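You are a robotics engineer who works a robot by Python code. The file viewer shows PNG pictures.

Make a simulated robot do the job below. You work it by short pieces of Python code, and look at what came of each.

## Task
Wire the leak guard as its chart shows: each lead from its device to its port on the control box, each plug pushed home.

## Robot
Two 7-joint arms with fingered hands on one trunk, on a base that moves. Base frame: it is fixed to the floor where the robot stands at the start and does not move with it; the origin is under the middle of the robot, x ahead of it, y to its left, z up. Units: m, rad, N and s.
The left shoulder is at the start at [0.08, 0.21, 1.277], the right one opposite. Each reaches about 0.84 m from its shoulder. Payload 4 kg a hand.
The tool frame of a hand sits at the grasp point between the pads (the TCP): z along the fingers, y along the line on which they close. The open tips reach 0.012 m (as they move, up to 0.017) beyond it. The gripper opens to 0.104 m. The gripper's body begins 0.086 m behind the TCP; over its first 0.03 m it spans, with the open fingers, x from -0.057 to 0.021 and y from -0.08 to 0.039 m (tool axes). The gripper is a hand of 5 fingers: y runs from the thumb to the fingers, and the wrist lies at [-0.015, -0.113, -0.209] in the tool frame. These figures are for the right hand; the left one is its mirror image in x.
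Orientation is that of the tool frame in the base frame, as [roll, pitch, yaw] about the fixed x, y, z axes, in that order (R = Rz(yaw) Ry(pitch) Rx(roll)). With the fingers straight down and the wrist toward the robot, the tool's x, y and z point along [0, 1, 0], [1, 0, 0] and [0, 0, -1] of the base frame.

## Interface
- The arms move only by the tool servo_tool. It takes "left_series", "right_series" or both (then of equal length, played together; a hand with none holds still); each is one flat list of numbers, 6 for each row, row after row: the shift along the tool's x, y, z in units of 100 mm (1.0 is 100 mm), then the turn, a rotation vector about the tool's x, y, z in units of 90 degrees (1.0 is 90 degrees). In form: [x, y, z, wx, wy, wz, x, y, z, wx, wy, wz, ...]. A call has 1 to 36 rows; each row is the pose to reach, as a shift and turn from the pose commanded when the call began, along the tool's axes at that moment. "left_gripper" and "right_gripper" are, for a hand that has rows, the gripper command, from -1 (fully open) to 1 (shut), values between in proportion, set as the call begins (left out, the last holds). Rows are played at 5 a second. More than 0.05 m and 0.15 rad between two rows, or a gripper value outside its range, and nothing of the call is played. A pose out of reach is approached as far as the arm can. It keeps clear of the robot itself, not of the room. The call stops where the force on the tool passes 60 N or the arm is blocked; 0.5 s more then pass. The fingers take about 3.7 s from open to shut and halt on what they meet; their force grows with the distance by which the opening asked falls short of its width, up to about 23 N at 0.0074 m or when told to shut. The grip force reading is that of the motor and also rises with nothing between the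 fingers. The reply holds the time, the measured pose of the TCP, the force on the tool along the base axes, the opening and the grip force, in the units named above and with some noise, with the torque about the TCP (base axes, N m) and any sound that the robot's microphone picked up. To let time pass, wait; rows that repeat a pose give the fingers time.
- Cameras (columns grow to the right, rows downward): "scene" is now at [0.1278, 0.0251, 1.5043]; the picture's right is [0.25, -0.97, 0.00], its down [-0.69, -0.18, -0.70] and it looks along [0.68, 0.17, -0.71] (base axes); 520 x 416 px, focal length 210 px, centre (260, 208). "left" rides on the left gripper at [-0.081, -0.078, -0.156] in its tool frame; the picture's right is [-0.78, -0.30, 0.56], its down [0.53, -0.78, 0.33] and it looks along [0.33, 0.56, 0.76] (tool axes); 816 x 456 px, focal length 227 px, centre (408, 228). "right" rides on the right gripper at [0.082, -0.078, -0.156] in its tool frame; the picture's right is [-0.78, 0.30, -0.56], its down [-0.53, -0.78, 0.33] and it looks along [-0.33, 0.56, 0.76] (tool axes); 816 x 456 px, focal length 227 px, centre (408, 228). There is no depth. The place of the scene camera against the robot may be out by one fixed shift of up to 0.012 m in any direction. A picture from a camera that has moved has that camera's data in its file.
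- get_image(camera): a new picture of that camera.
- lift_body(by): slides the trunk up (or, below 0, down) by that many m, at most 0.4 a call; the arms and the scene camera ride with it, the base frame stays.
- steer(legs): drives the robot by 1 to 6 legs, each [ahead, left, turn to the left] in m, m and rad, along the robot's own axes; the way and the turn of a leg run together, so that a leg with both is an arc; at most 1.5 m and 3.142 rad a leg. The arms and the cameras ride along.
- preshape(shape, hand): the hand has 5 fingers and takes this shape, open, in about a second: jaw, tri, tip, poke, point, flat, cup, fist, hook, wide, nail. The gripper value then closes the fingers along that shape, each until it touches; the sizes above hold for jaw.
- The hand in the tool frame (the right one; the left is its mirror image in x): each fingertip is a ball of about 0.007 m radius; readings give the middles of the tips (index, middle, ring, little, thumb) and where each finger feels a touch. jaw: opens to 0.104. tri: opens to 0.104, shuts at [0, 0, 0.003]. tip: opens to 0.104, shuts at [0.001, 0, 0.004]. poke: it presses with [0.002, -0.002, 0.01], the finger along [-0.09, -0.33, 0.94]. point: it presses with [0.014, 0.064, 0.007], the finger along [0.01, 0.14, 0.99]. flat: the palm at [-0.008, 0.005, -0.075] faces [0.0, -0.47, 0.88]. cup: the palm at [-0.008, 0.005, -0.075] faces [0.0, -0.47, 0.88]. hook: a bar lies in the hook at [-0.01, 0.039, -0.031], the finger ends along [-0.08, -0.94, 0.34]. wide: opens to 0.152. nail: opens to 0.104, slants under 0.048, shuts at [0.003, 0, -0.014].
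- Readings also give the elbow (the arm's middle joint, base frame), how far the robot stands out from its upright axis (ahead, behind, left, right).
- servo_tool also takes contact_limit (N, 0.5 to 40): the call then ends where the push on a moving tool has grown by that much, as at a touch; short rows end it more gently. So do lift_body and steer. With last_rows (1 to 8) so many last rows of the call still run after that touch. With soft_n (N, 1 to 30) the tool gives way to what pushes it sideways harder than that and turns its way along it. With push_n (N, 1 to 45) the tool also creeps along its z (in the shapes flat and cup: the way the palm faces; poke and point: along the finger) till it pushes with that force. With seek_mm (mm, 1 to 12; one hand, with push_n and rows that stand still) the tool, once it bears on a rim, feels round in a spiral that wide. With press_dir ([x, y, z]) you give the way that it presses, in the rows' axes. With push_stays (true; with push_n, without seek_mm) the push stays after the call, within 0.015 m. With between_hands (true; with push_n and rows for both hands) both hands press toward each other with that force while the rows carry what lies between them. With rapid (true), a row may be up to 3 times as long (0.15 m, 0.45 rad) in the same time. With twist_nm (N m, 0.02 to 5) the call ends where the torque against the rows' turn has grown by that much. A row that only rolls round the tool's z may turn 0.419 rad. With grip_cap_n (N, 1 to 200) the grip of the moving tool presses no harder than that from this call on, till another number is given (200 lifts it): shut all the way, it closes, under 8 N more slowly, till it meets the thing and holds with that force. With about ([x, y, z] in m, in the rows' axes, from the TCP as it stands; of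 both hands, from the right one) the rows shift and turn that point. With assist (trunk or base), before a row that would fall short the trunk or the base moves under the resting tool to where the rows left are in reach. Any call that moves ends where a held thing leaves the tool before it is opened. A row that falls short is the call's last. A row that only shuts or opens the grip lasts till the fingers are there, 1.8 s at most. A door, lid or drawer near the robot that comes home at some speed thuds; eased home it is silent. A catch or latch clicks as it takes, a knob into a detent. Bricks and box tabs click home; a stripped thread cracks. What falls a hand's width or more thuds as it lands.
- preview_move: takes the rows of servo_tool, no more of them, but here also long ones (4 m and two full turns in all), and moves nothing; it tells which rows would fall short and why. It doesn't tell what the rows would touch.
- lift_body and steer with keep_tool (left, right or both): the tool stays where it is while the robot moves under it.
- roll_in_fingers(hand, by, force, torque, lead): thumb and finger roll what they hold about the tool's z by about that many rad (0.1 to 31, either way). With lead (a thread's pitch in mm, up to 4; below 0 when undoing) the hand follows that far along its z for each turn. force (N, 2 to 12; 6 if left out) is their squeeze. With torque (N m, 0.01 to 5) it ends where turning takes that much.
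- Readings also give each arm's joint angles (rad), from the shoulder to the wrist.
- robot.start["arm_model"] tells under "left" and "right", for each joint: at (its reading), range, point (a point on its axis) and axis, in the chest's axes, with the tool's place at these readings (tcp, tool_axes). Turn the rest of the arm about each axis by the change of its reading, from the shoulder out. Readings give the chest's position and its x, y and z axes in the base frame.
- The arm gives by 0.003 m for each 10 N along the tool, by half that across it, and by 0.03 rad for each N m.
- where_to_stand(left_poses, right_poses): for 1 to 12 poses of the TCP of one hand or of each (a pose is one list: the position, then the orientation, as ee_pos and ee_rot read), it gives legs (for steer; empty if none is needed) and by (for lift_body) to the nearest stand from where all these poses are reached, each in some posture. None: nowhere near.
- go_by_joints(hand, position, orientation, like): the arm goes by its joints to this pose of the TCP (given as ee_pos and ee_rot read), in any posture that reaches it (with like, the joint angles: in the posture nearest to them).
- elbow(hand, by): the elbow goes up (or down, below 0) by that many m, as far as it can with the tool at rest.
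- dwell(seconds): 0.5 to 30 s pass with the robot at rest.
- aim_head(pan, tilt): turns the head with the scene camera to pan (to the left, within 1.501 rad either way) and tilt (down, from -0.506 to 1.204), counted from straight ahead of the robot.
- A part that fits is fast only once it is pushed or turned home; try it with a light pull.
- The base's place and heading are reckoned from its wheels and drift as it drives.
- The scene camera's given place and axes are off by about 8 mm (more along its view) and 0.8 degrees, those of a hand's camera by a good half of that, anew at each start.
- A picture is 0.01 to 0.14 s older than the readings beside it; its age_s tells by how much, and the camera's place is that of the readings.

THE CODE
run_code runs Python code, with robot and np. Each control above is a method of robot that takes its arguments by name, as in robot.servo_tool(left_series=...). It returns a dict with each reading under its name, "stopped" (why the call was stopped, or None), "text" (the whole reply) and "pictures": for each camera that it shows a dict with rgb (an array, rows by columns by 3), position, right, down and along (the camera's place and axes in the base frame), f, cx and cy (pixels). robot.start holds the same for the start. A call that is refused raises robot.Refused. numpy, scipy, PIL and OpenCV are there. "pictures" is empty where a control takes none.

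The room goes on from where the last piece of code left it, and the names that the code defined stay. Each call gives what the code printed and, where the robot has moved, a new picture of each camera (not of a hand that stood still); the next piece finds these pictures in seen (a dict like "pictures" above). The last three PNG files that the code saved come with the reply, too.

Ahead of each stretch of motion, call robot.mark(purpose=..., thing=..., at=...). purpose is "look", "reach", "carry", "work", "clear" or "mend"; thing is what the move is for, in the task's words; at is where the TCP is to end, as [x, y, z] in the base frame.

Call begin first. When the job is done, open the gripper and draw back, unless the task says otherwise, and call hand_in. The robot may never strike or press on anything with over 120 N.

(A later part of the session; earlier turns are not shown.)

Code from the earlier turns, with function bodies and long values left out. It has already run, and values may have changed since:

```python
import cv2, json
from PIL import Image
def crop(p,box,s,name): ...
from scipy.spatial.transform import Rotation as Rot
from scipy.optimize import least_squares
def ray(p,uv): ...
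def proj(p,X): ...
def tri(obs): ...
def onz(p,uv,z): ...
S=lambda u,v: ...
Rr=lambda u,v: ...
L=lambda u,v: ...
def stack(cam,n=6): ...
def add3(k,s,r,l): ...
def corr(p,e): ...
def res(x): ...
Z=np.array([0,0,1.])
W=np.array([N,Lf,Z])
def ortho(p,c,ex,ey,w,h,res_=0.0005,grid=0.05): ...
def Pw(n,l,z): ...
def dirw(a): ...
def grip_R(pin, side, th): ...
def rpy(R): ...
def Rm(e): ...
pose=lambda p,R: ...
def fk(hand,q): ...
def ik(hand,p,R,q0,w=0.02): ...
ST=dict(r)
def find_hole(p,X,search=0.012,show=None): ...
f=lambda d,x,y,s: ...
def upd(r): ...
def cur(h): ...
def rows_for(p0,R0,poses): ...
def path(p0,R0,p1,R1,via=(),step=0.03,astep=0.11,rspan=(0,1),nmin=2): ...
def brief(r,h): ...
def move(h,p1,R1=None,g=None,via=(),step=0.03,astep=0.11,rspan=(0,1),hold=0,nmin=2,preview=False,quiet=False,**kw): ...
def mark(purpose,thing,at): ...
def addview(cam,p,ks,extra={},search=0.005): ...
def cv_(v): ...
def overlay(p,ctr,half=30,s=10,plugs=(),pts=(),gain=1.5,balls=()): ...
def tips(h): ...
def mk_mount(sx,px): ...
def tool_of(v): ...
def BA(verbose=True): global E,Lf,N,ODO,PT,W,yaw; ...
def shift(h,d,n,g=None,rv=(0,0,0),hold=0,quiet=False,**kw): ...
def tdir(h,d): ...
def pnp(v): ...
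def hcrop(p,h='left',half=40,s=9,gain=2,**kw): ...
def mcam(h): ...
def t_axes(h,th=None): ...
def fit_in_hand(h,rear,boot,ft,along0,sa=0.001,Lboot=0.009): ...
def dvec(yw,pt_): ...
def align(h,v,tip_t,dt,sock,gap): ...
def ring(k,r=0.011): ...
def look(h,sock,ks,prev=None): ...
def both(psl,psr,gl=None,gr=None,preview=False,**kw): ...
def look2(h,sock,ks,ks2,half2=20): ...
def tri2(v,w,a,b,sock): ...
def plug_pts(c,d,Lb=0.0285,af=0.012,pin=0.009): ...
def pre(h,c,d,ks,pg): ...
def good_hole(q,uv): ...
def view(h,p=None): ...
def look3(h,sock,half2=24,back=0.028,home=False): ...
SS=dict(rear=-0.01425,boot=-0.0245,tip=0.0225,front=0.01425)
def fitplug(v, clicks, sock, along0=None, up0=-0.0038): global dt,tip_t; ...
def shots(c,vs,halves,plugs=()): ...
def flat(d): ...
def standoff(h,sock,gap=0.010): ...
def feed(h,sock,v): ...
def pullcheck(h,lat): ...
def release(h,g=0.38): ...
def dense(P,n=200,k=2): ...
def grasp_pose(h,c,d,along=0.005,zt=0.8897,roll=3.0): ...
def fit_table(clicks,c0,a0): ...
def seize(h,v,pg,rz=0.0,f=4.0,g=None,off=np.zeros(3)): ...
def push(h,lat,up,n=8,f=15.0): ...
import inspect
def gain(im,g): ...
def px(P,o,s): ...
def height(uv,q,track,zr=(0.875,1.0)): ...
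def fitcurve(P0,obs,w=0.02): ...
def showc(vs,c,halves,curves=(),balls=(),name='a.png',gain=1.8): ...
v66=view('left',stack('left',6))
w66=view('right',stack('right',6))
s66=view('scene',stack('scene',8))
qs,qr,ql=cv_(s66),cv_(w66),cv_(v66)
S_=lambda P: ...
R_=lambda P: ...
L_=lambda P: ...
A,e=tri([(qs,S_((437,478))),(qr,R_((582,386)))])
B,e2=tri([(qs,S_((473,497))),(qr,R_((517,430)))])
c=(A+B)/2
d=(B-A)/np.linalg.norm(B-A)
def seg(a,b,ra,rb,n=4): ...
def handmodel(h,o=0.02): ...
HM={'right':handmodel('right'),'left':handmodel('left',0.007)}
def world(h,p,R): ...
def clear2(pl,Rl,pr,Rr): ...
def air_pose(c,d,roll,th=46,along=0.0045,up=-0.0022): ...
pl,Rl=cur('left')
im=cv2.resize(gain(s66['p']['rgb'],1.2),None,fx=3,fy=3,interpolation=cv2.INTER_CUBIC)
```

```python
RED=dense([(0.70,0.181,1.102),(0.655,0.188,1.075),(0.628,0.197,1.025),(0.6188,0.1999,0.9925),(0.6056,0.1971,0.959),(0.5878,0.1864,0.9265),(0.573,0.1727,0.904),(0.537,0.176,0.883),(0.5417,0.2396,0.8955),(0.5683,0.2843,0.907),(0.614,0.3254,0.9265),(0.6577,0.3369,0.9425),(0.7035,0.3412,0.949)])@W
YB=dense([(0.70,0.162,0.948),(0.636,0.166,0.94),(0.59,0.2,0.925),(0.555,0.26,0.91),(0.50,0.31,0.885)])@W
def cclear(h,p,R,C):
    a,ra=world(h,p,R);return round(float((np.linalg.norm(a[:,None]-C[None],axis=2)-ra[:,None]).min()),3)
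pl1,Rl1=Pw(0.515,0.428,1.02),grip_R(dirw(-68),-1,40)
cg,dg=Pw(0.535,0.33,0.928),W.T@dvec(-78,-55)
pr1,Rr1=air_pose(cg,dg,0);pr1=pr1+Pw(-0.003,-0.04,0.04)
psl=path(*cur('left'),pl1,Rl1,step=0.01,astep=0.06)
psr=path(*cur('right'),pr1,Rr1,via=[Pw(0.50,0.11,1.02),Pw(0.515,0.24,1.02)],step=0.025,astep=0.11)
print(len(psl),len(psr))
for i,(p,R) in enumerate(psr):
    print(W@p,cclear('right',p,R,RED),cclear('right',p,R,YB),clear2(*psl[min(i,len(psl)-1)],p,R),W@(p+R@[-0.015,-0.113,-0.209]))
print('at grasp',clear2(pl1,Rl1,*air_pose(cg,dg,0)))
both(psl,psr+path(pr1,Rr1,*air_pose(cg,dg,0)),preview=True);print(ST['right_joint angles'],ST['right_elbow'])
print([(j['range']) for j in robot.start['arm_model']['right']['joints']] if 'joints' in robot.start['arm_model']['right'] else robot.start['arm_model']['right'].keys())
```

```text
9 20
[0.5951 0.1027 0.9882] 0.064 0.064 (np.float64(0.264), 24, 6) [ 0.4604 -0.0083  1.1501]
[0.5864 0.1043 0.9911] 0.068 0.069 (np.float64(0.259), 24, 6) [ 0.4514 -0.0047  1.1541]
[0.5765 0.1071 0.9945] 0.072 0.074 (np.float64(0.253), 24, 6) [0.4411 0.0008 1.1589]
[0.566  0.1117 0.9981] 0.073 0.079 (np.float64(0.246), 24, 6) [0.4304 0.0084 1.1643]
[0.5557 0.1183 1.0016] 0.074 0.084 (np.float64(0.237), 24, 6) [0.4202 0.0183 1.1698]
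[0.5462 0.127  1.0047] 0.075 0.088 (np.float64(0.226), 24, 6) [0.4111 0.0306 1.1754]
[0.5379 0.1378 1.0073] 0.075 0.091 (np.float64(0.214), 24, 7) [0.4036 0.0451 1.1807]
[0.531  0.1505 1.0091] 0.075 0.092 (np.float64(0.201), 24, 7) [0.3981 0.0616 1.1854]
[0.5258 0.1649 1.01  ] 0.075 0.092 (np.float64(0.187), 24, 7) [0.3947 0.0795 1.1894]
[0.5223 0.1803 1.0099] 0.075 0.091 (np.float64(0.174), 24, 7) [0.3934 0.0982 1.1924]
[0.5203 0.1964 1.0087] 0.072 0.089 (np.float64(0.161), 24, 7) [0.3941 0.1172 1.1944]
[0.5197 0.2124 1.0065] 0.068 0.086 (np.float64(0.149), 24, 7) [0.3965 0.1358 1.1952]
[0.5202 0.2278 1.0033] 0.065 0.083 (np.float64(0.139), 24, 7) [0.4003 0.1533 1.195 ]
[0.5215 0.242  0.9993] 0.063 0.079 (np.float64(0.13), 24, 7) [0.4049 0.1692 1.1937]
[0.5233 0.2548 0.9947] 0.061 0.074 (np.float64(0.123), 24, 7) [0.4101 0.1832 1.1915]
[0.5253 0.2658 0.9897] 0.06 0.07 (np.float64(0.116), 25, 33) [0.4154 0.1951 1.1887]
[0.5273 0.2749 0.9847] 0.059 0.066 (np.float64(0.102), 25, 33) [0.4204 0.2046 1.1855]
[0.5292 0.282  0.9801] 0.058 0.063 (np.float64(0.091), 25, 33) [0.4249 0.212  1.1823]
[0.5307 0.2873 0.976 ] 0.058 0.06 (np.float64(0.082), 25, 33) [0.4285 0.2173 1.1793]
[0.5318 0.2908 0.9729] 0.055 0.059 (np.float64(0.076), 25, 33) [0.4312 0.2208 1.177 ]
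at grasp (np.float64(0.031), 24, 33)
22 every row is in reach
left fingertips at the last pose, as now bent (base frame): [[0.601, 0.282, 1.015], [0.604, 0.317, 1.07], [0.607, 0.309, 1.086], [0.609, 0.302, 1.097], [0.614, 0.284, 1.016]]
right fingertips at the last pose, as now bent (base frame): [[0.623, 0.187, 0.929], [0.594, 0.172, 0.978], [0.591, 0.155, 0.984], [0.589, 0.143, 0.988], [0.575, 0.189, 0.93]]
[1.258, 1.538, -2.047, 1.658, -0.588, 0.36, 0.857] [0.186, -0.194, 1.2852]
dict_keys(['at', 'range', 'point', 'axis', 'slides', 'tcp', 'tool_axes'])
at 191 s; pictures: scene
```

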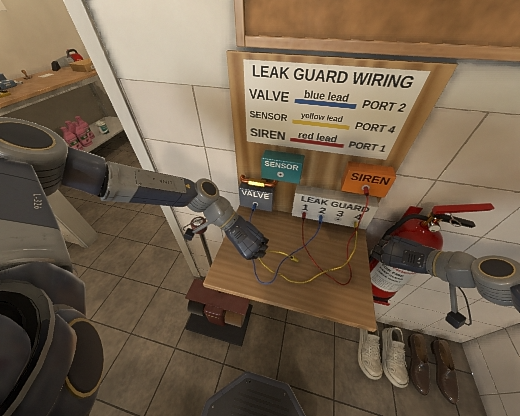

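```python
mark('carry','yellow lead',pl1)
r=move('left',pl1,Rl1,step=0.009,astep=0.055,hold=2)
v67=view('left',stack('left',4));w67=view('right',stack('right',4));s67=view('scene',stack('scene',6))
crop(gain(s67['p']['rgb'],1.3),(230,190,360,320),7,'a.png')
crop(gain(w67['p']['rgb'],1.6),(260,0,520,260),4,'b.png')
crop(gain(v67['p']['rgb'],1.9),(340,160,560,400),4,'c.png')
```

```text
clock: 193.4
left_ee_pos: [0.6054, 0.2854, 1.0199]
left_ee_rot: [-3.141, -0.7, -1.433]
left_force: [-0.5, 0.5, -1.0]
left_mean force: [-0.02, -0.27, -0.02]
left_moment: [-0.01, -0.03, 0.01]
left_width: 0.0001
left_grip_force: 23.6
left_shape: tip
left_fingertips: [[-0.001, 0.0058, 0.0053], [0.008, -0.0024, -0.0588], [0.0244, -0.0043, -0.0658], [0.037, -0.0051, -0.0695], [0.0004, -0.007, 0.0047]]
left_joint angles: [0.635, 1.716, -2.107, 1.403, -0.283, 1.138, 0.307]
left_elbow: [0.5524, 0.6422, 1.3387]
left joints allow a turn about the tool's z of: [0.698, -4.712]
robot x, y, heading: [0.1575, 0.334, -0.246]
chest position: [0.1604, 0.3286, 1.2833]
panel pos [0.5152 0.4272 1.0199] F [-0.6088  0.3597 -1.    ] stopped None
left ['p3'] pnp [-0.     -0.0001  0.0001  0.001  -0.0002  0.0001] [-0.   -0.01]
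right ['sensor'] pnp [ 0.     -0.0001 -0.      0.0003  0.0002 -0.0001] [ 0.   -0.01]
scene ['p3', 'sensor'] pnp [-0.     -0.0001 -0.      0.0005 -0.0001 -0.0001] [ 0.01  0.01 -0.02 -0.02]
at 193 s; pictures: scene, left, a.png, b.png, c.png
```

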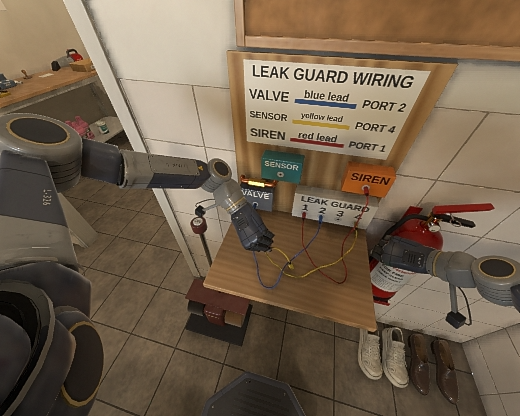

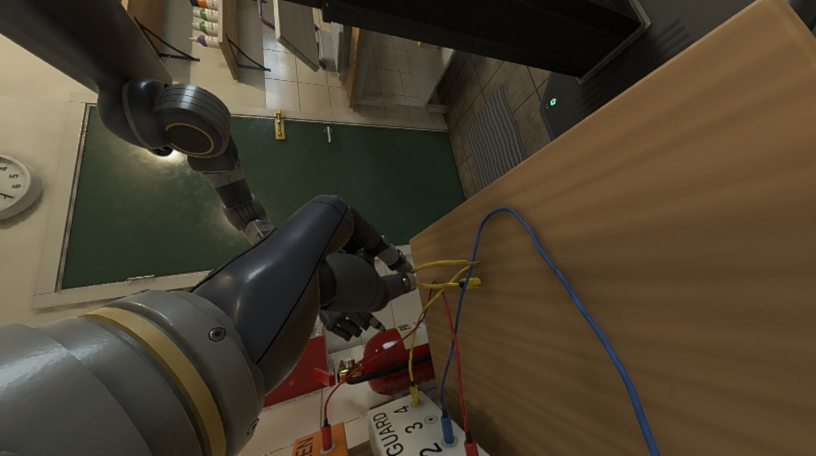

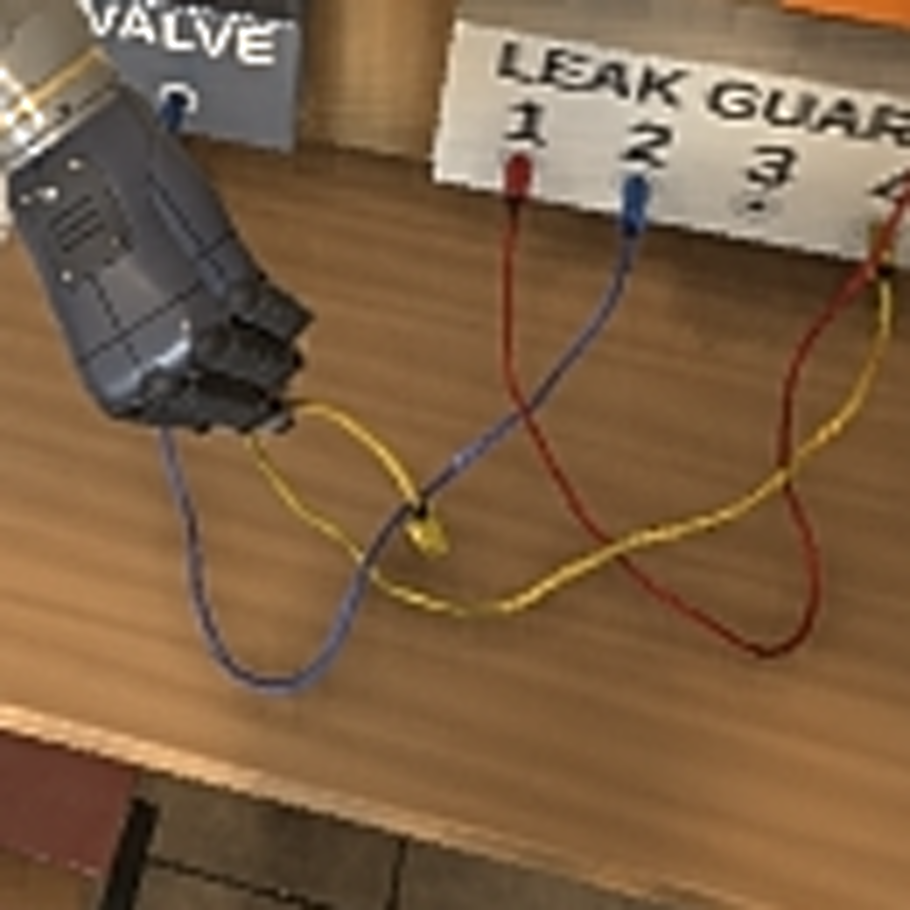

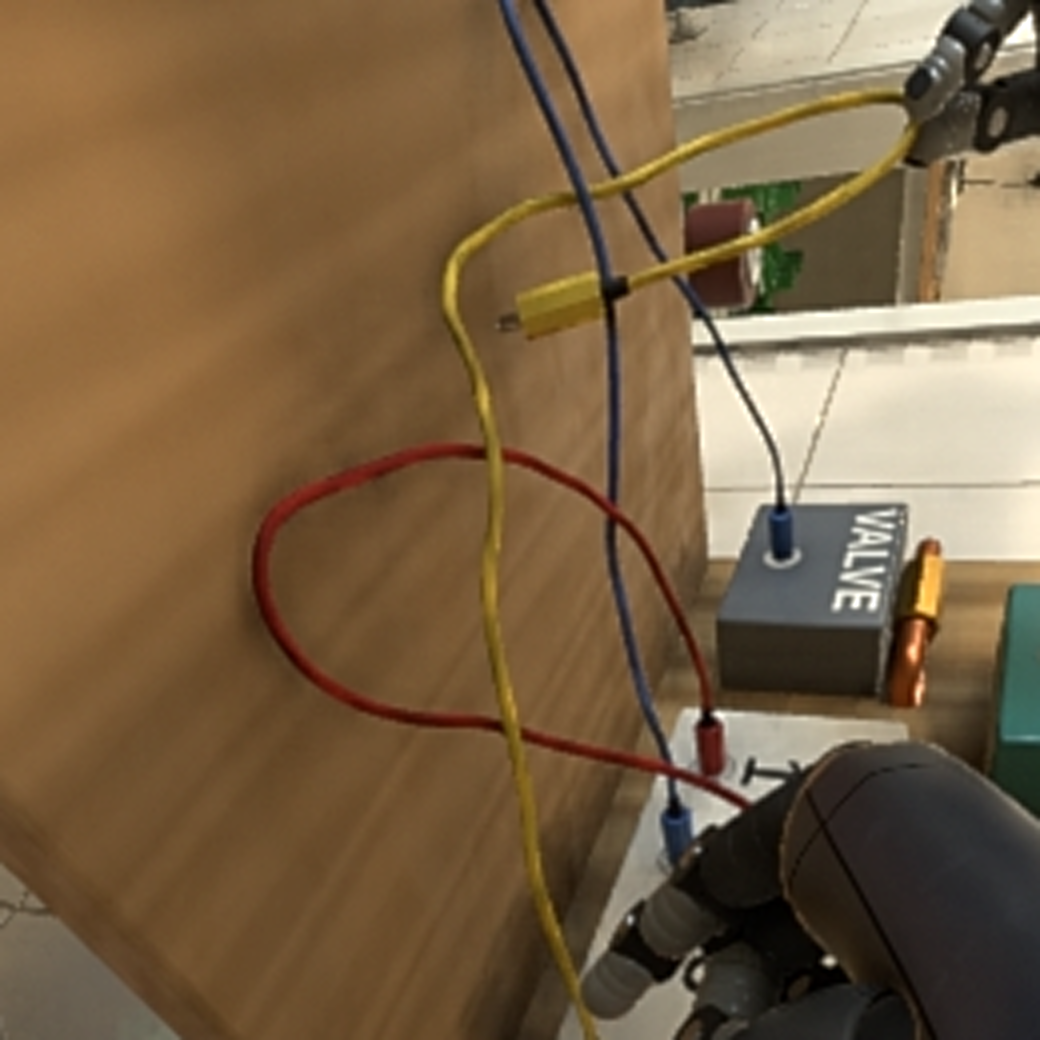

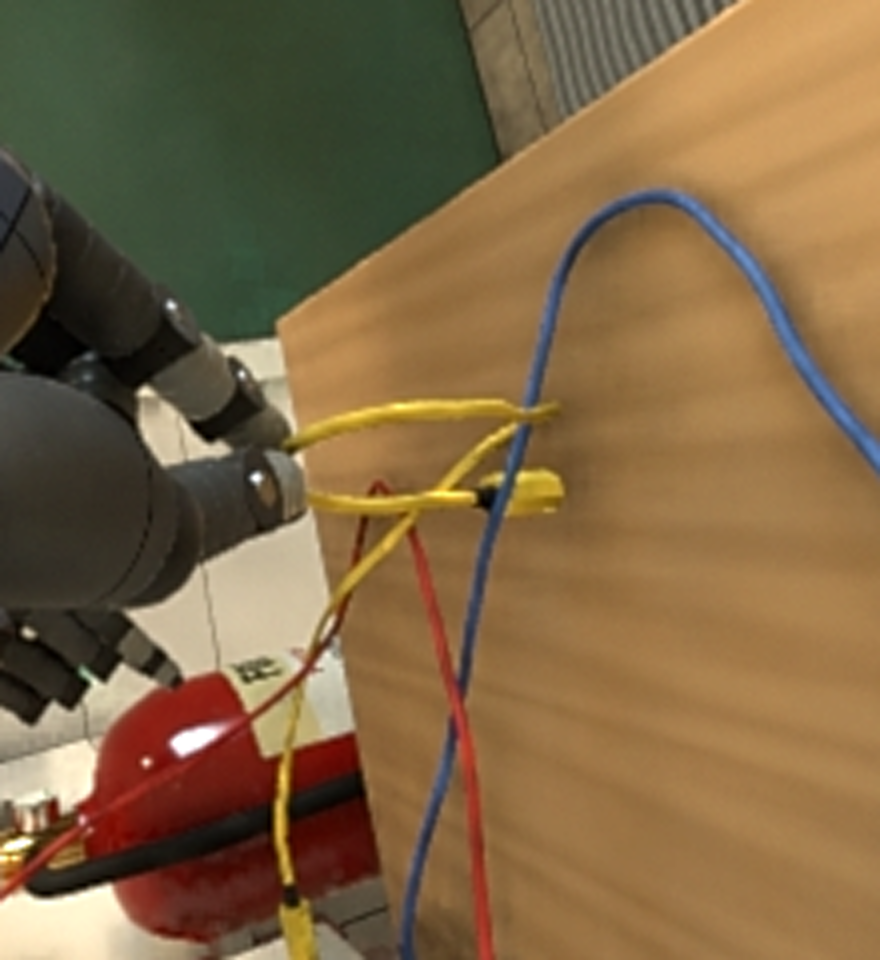

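```python
qs,qr,ql=cv_(s67),cv_(w67),cv_(v67)
S_=lambda P:px(P,(230,190),7);R_=lambda P:px(P,(260,0),4); L_=lambda P:px(P,(340,160),4)
A,e=tri([(qs,S_((423,525))),(qr,R_((603,293))),(ql,L_((503,494)))]);B,e2=tri([(qs,S_((436,547))),(qr,R_((523,316))),(ql,L_((552,490)))]);print(W@A,e,W@B,e2,np.linalg.norm(A-B))
c=(A+B)/2;d=(B-A)/np.linalg.norm(B-A);print(W@d)
bs=S_([(630,240),(605,310),(560,370),(520,415),(460,460),(400,520),(365,570),(345,630),(310,678)])
br=R_([(677,805),(662,750),(635,680),(615,590),(610,510),(613,420),(611,330),(598,240),(578,180),(548,115),(520,50),(505,0)])
bl=L_([(407,950),(418,870),(440,790),(460,710),(474,610),(490,545),(515,465),(532,400),(547,320),(570,255)])
BL3=fitcurve([(0.70,0.2823,0.947),(0.64,0.30,0.93),(0.585,0.33,0.92),(0.535,0.36,0.922),(0.49,0.378,0.915),(0.455,0.39,0.90)],[(qs,bs),(qr,br),(ql,bl)]);print(BL3[::25])
ysn=S_([(250,437),(275,475),(305,515),(345,550),(385,585),(430,606),(500,607),(560,580),(620,548),(710,520)])
yr=R_([(900,98),(850,99),(780,117),(700,148),(625,182),(570,198),(520,213),(475,243),(452,275),(453,320),(478,385),(494,460),(492,550)])
yl=L_([(290,442),(350,420),(420,408),(500,410),(550,411),(500,435),(455,478),(400,527),(350,580)])
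YB3=fitcurve([(0.512,0.43,1.012),(0.495,0.415,0.975),(0.50,0.39,0.93),(0.505,0.36,0.895),(0.51,0.315,0.888),(0.545,0.275,0.91),(0.565,0.24,0.92)],[(qs,ysn),(qr,yr),(ql,yl)]);print(YB3[::25])
shots(c,[w67,s67,v67],[20,15,20],[(c,d)])
```

```text
[0.5384 0.3595 0.9163] [[-0.4, -1.1], [-2.2, -0.5], [-1.6, -0.9]] [0.5416 0.3511 0.8906] [[-0.3, -0.4], [-1.0, 0.3], [-1.0, -0.5]] 0.027265663473269686
[ 0.1171 -0.3091 -0.9438]
rms 0.576968508782487
[[0.6986 0.2797 0.9497]
 [0.6771 0.285  0.943 ]
 [0.656  0.292  0.9364]
 [0.6355 0.3009 0.9306]
 [0.6156 0.3116 0.9259]
 [0.5964 0.3242 0.9229]
 [0.5779 0.3386 0.922 ]
 [0.5598 0.3534 0.9218]
 [0.5412 0.3662 0.9195]
 [0.5215 0.3751 0.9129]
 [0.5009 0.3815 0.9034]
 [0.4803 0.3875 0.8938]]
rms 0.5858140099530255
[[0.5152 0.4349 1.011 ]
 [0.5121 0.4311 0.9872]
 [0.5127 0.4227 0.9656]
 [0.515  0.4111 0.9453]
 [0.517  0.3977 0.9254]
 [0.5171 0.3833 0.9058]
 [0.5164 0.3658 0.8901]
 [0.5171 0.3431 0.8827]
 [0.5215 0.3197 0.8843]
 [0.5307 0.3    0.8929]
 [0.5428 0.2824 0.9043]
 [0.555  0.2641 0.9139]]
at 193 s; pictures: a.png
```

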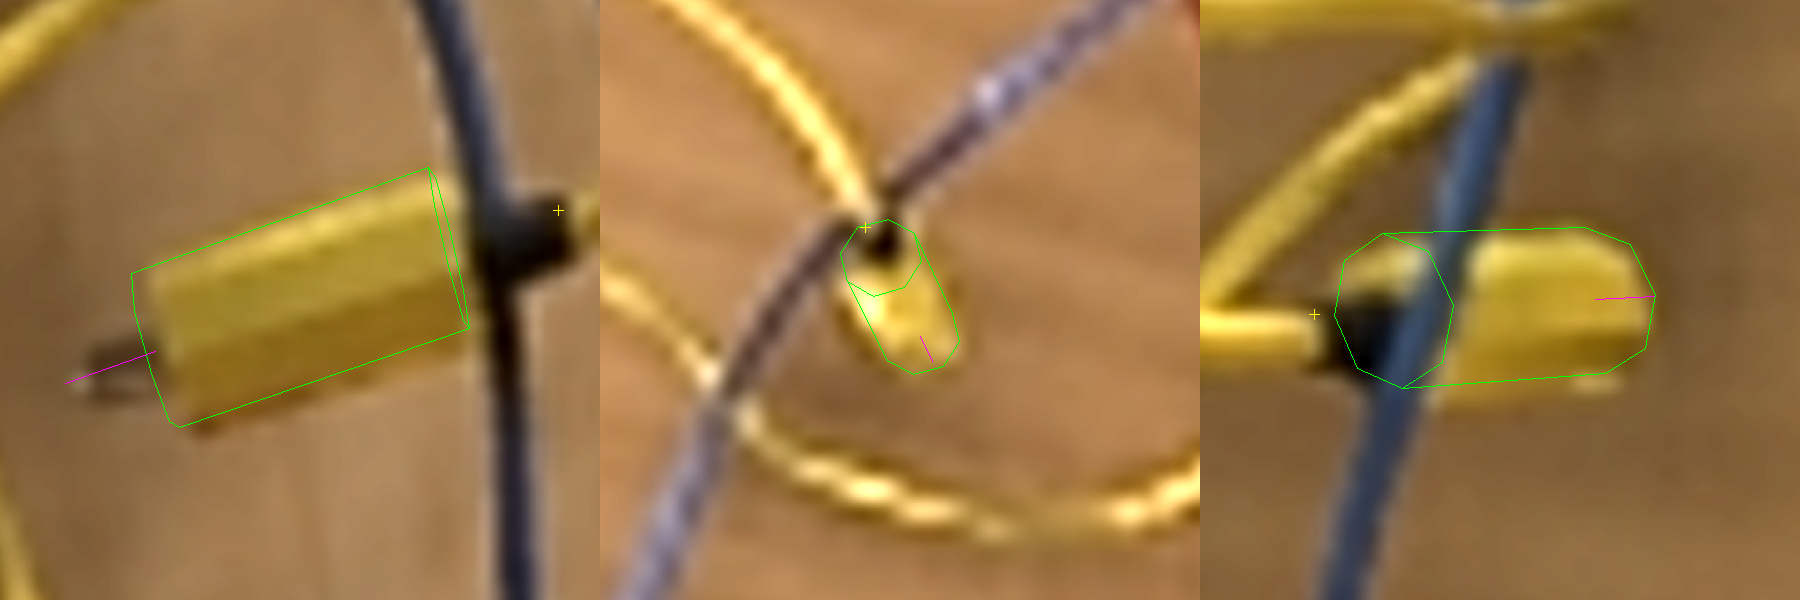

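```python
def fit_air(clicks,c0,d0):
    d0=W@d0
    def get(x):
        e1=np.cross(Z,d0);e1/=np.linalg.norm(e1);e2=np.cross(d0,e1);D=d0+x[3]*e1+x[4]*e2;return W.T@x[:3],W.T@D/np.linalg.norm(D)
    def f(x):
        C,D=get(x);r=[]
        for w,kind,uv in clicks:
            uv=np.array(w['o'])+(np.array(uv)-[w['xo'],0])/w['s'];r+=list((proj(cv_(w),C+D*dict(SS,mid=0)[kind])-uv)/0.7)
        return np.array(r+[x[3]/0.3,x[4]/0.3])
    s=least_squares(f,list(W@c0)+[0,0],x_scale=[.001]*3+[.05]*2);C,D=get(s.x);print(W@C,W@D,np.round(s.fun,1));return C,D
c,d=fit_air([(w67,'rear',(470,252)),(w67,'front',(172,357)),(w67,'tip',(82,382)),(w67,'boot',(570,225)),(s67,'boot',(872,228)),(s67,'rear',(880,255)),(s67,'front',(915,340)),(v67,'boot',(1315,335)),(v67,'rear',(1395,328)),(v67,'front',(1590,312))],c,d)
pl,Rl=cur('left')
for roll in range(15,91,10):
    p,R=air_pose(c,d,roll,along=0.0035);b,rb=world('right',p,R)
    print(roll,'y',W@R[:,1],'z',W@R[:,2],clear2(pl,Rl,p,R),'blue',cclear('right',p,R,BL3@W),'yel',cclear('right',p,R,YB3@W),'red',cclear('right',p,R,RED),'wrist',W@(p+R@[-0.015,-0.113,-0.209]),'low',(b[:,2]-rb).min().round(3))
for roll in (45,55):
    p,R=air_pose(c,d,roll,along=0.0035)
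    move('right',p,R,via=[Pw(0.50,0.11,1.02),Pw(0.50,0.28,1.02)],preview=True)
print(robot.start['arm_model']['right']['range'])
```

```text
[0.5408 0.356  0.9044] [ 0.0987 -0.3165 -0.9434] [-0.7  0.6 -0.4 -0.1  0.2  0.1  0.2 -0.2 -0.7 -0.9 -0.2 -0.6  0.2 -0.8 -0.2 -0.3 -0.4 -0.3  0.1 -0.4 -0.1  0. ]
15 y [0.9948 0.0545 0.0858] z [ 0.0542  0.4302 -0.9011] (np.float64(0.036), 24, 33) blue -0.007 yel 0.009 red 0.015 wrist [0.4181 0.2454 1.0807] low 0.895
25 y [ 0.9839 -0.1108  0.1401] z [ 0.1744  0.4268 -0.8874] (np.float64(0.034), 24, 33) blue -0.007 yel 0.006 red 0.02 wrist [0.392  0.2649 1.0714] low 0.894
35 y [ 0.9431 -0.2727  0.1902] z [ 0.2915  0.4035 -0.8673] (np.float64(0.032), 24, 33) blue -0.003 yel 0.004 red 0.025 wrist [0.3699 0.2885 1.0612] low 0.893
45 y [ 0.8737 -0.4263  0.2344] z [ 0.402   0.361  -0.8415] (np.float64(0.028), 20, 33) blue 0.002 yel 0.003 red 0.032 wrist [0.3526 0.3155 1.0503] low 0.892
55 y [ 0.7777 -0.567   0.2716] z [ 0.5023  0.3006 -0.8108] (np.float64(0.021), 16, 33) blue -0.001 yel 0.002 red 0.037 wrist [0.3406 0.3451 1.0391] low 0.891
65 y [ 0.658  -0.6904  0.3005] z [ 0.5896  0.2242 -0.776 ] (np.float64(0.011), 5, 33) blue -0.006 yel 0.0 red 0.039 wrist [0.3343 0.3765 1.0279] low 0.891
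75 y [ 0.5184 -0.7929  0.3202] z [ 0.6611  0.134  -0.7383] (np.float64(0.002), 6, 33) blue -0.008 yel -0.003 red 0.041 wrist [0.3338 0.4086 1.0171] low 0.89
85 y [ 0.363  -0.8713  0.3303] z [ 0.7146  0.0329 -0.6987] (np.float64(-0.006), 6, 33) blue -0.005 yel -0.005 red 0.042 wrist [0.3391 0.4405 1.007 ] low 0.89
26 every row is in reach
right fingertips at the last pose, as now bent (base frame): [[0.629, 0.196, 0.91], [0.58, 0.195, 0.942], [0.566, 0.182, 0.941], [0.557, 0.173, 0.941], [0.593, 0.226, 0.9]]
28 every row is in reach
right fingertips at the last pose, as now bent (base frame): [[0.626, 0.193, 0.911], [0.576, 0.2, 0.94], [0.56, 0.19, 0.939], [0.55, 0.183, 0.937], [0.596, 0.229, 0.899]]
[[-1.8675, 1.8675], [-1.15192, 2.16421], [-2.56563, 2.56563], [0.03491, 2.56563], [-2.86234, 2.86234], [-2.00713, 2.00713], [-3.00197, 3.00197]]
at 193 s; pictures: scene
```

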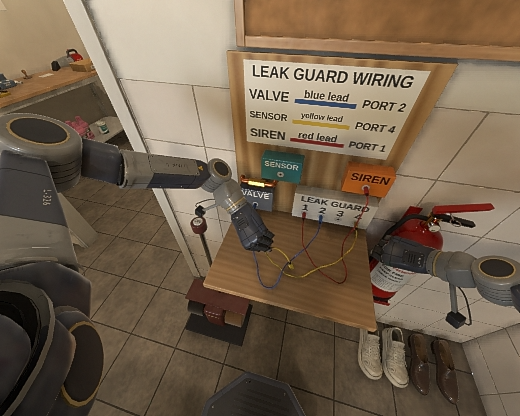

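```python
pg,Rg=air_pose(c,d,45,along=0.0045,up=-0.003);u=Rg@t_axes('right')[:,2];ph=pg+u*0.018-d*0.006
via=[Pw(0.50,0.11,1.02),Pw(0.495,0.30,1.0)]
ps=path(*cur('right'),ph,Rg,via,0.03,0.11,(0,0.95))
print(min(cclear('right',p,R,RED) for p,R in ps),min(cclear('right',p,R,YB3@W) for p,R in ps),min(clear2(pl,Rl,p,R)[0] for p,R in ps))
mark('reach','yellow lead plug',pg)
r=move('right',ph,Rg,g=0.5,via=via,rspan=(0,0.95),hold=1)
v68=view('left',stack('left',4));w68=view('right',stack('right',4));s68=view('scene',stack('scene',4))
print(W@tool_of(w68)[0],W@cur('right')[0],W@ph)
shots(c,[w68,v68,s68],[30,30,20],[(c,d)])
pt,Rt=tool_of(w68);ft=np.array(ST['right_fingertips'])
showc([dict(w68),dict(v68)],c,[50,50],[],[pt+Rt@ft[0],pt+Rt@ft[4]],name='b.png',gain=2.2)
```

```text
0.039 0.018 0.042
clock: 199.7
right_ee_pos: [0.5981, 0.2005, 0.9196]
right_ee_rot: [2.871, -0.504, 0.998]
right_force: [0.1, 0.7, 0.4]
right_moment: [-0.03, -0.03, -0.03]
right_width: 0.0249
right_grip_force: 0.1
right_shape: tip
right_fingertips: [[0.0005, 0.0204, 0.0043], [-0.0089, -0.0037, -0.0479], [-0.0252, -0.0063, -0.0547], [-0.0376, -0.0075, -0.0617], [-0.0005, -0.0197, 0.0033]]
right_joint angles: [1.19, 0.251, -2.065, 1.852, -0.604, -1.114, 1.641]
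right_elbow: [0.1798, 0.0215, 0.9965]
right joints allow a turn about the tool's z of: [1.92, -6.283]
robot x, y, heading: [0.1575, 0.334, -0.246]
chest position: [0.1605, 0.3296, 1.2859]
panel pos [0.5293 0.3432 0.9196] F [-0.0775  0.7028  0.4   ] stopped None
left ['p3'] pnp [-0.0002 -0.0001  0.0001  0.0008 -0.0009  0.0006] [-0.02 -0.01]
right ['p3'] pnp [-0.0005 -0.0003  0.      0.0009 -0.0019 -0.0008] [-0.04 -0.03]
scene ['p3', 'sensor'] pnp [-0.0001 -0.0001 -0.0001  0.0003 -0.     -0.0001] [ 0.07  0.06 -0.09 -0.07]
[0.529  0.3423 0.9186] [0.5293 0.3432 0.9196] [0.5298 0.3415 0.9192]
at 200 s; pictures: scene, right, a.png, b.png
```

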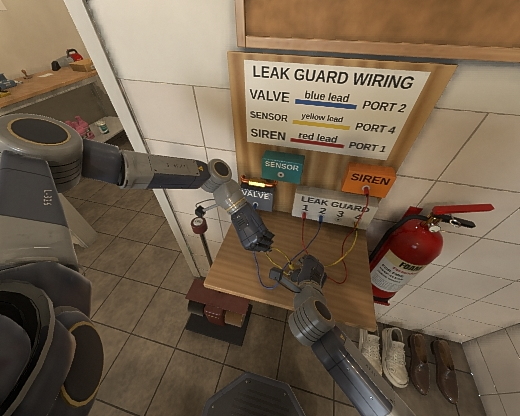

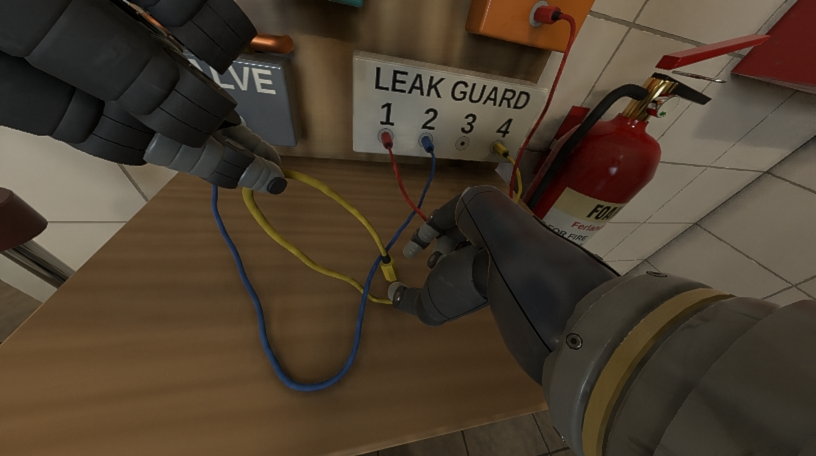

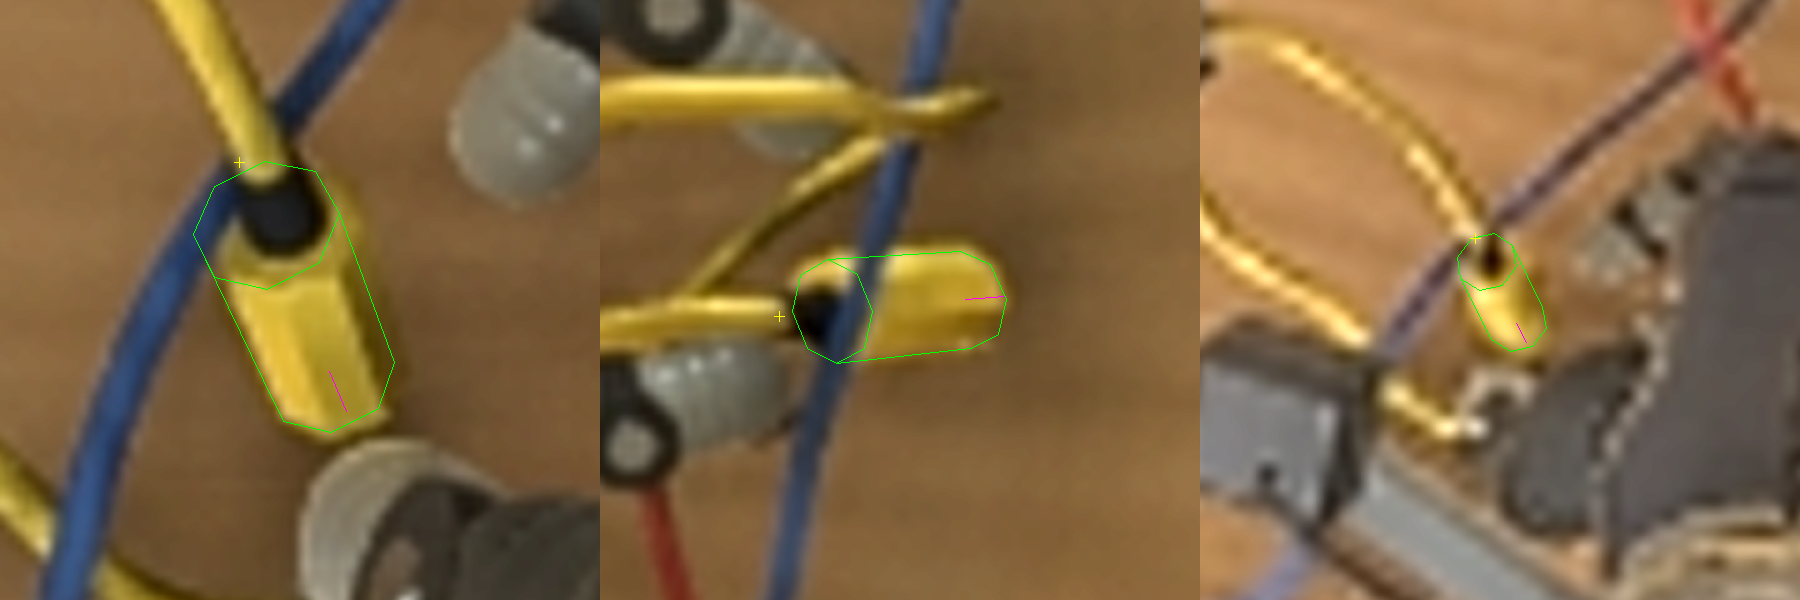

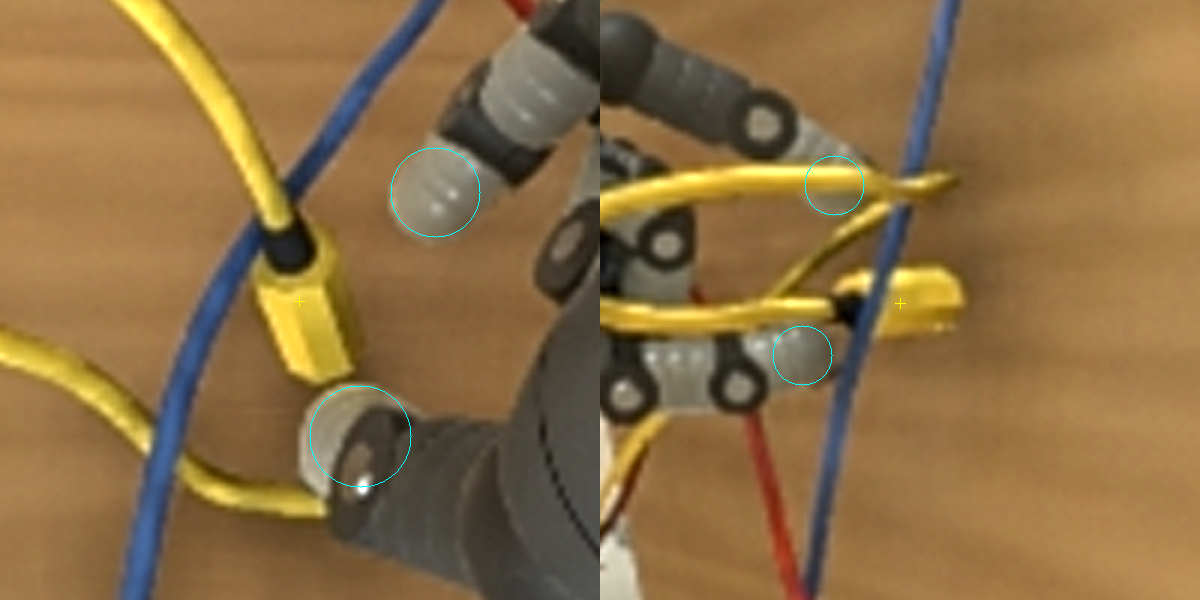

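```python
c,d=fit_air([(w68,'boot',(265,180)),(w68,'rear',(290,232)),(w68,'front',(335,375)),(v68,'boot',(790,315)),(v68,'rear',(832,303)),(v68,'front',(968,295)),(s68,'boot',(1482,240)),(s68,'rear',(1492,265)),(s68,'front',(1522,330))],c,d)
T=t_axes('right');pt,Rt=tool_of(w68);print(T.T@Rt.T@(c-pt),T.T@Rt.T@d)
pg=c-Rt@T@np.array([0.0042,0.0003,-0.003]);print(W@(pg-pt))
r=shift('right',pg-pt,4,g=0.54,hold=1)
v69=view('left',stack('left',4));w69=view('right',stack('right',4));s69=view('scene',stack('scene',4))
shots(c,[w69,v69,s69],[30,30,20],[(c,d)])
pt,Rt=tool_of(w69);ft=np.array(ST['right_fingertips']);print(T.T@Rt.T@(c-pt),T.T@Rt.T@d)
showc([dict(w69),dict(v69)],c,[30,30],[],[pt+Rt@ft[0],pt+Rt@ft[4]],name='b.png',gain=2.2)
```

```text
[0.5409 0.3543 0.9026] [ 0.1123 -0.2943 -0.9491] [-0.2 -0.5 -0.6  0.6  0.6  0.6 -1.3 -0.4  0.3  0.8  0.5  0.6  0.2  0.5  0.2  0.3 -0.  -0.2  0.1 -0.1]
[ 0.0124  0.0016 -0.0197] [ 0.9995  0.0029 -0.0308]
[ 0.0099  0.011  -0.0114]
clock: 200.8
right_ee_pos: [0.6093, 0.2088, 0.9094]
right_ee_rot: [2.872, -0.506, 0.998]
right_force: [0.2, -0.4, -0.8]
right_moment: [0.01, 0.0, 0.02]
right_width: 0.0249
right_grip_force: 0.1
right_shape: tip
right_fingertips: [[0.0001, 0.0198, 0.0037], [-0.0089, -0.0037, -0.0479], [-0.0252, -0.0063, -0.0547], [-0.0376, -0.0075, -0.0617], [-0.0005, -0.021, 0.0029]]
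right_joint angles: [1.157, 0.175, -1.986, 1.78, -0.639, -1.054, 1.606]
right_elbow: [0.178, 0.0435, 0.9938]
right joints allow a turn about the tool's z of: [1.745, -6.283]
robot x, y, heading: [0.1575, 0.334, -0.246]
chest position: [0.1606, 0.3298, 1.2859]
panel pos [0.5381 0.354  0.9094] F [ 0.2933 -0.3376 -0.8   ] stopped None
left ['p3'] pnp [-0.0002 -0.0001  0.0001  0.0009 -0.0009  0.0007] [-0.02 -0.01]
right ['p3'] pnp [-0.0008 -0.0009 -0.0001  0.0038 -0.0025 -0.0015] [-0.05 -0.06]
scene ['p3', 'sensor'] pnp [-0.0001 -0.0001 -0.0001  0.0002  0.0001 -0.0001] [ 0.06  0.05 -0.07 -0.06]
[ 0.0041  0.0013 -0.0038] [ 0.9996  0.0019 -0.0295]
at 201 s; pictures: scene, right, a.png, b.png
```

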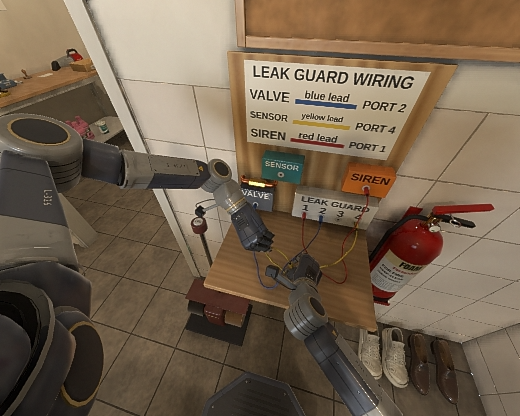

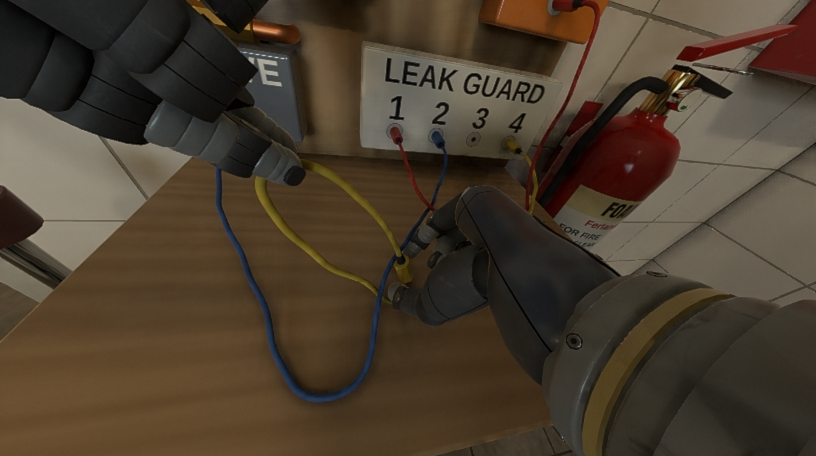

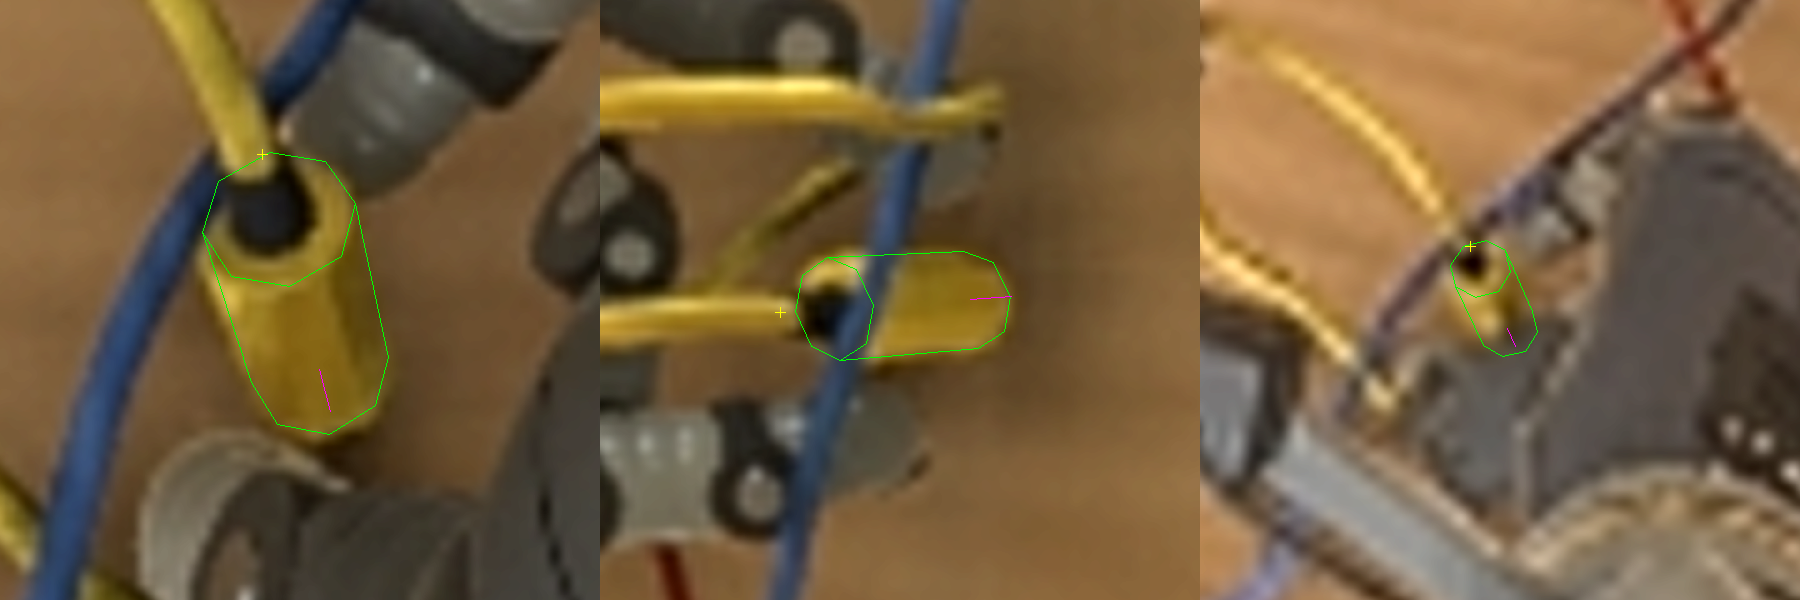

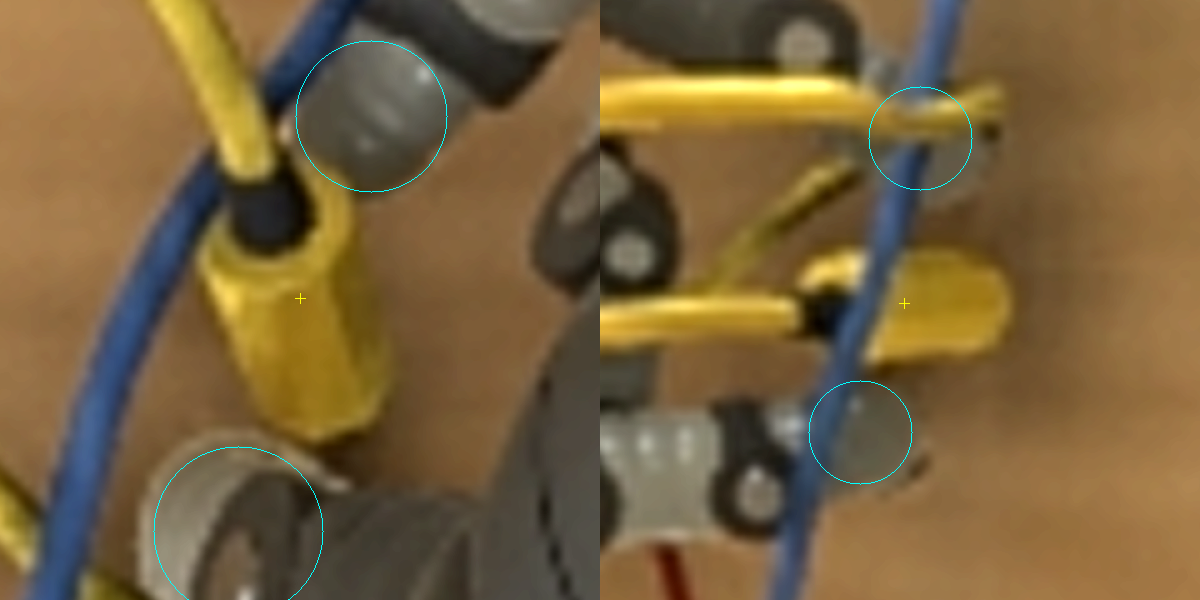

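```python
r=shift('right',Rt@T@np.array([0,0.001,-0.0017]),1,g=1.0,hold=6)
v70=view('left',stack('left',4));w70=view('right',stack('right',4));s70=view('scene',stack('scene',4))
shots(c,[w70,v70,s70],[30,30,20],[(c,d)])
pt,Rt=tool_of(w70);ft=np.array(ST['right_fingertips']);print(T.T@Rt.T@(c-pt),T.T@Rt.T@d)
```

```text
clock: 202.7
right_ee_pos: [0.6108, 0.2072, 0.9077]
right_ee_rot: [2.871, -0.504, 0.998]
right_force: [0.0, 0.6, -0.1]
right_mean force: [-0.01, 0.09, -0.27]
right_moment: [-0.02, -0.03, 0.04]
right_width: 0.0082
right_grip_force: 22.6
right_shape: tip
right_fingertips: [[0.0004, 0.0104, 0.0036], [-0.0085, -0.0029, -0.0561], [-0.0247, -0.0075, -0.0635], [-0.0359, -0.0071, -0.0678], [0.0004, -0.0132, 0.002]]
right_touch: [[0.0015, 0.0063, 0.0044], -, -, -, [0.0004, -0.0084, 0.003]]
right_joint angles: [1.154, 0.159, -1.967, 1.773, -0.642, -1.042, 1.59]
right_elbow: [0.1746, 0.0472, 0.9883]
right joints allow a turn about the tool's z of: [1.745, -6.283]
robot x, y, heading: [0.1575, 0.334, -0.246]
chest position: [0.1605, 0.3298, 1.2859]
panel pos [0.5399 0.3528 0.9077] F [-0.1495  0.5811 -0.1   ] stopped None
left ['p3'] pnp [-0.0002 -0.0001  0.0001  0.0009 -0.0008  0.0006] [-0.02 -0.01]
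right ['p3'] pnp [-0.0002 -0.0005 -0.0001  0.0019 -0.0004 -0.0006] [-0.01 -0.04]
scene ['p3', 'sensor'] pnp [-0.0001 -0.0001 -0.0001  0.0003  0.     -0.0001] [ 0.07  0.05 -0.08 -0.06]
[ 0.0043 -0.0012 -0.0019] [ 0.9996  0.003  -0.0294]
at 203 s; pictures: scene, right, a.png
```

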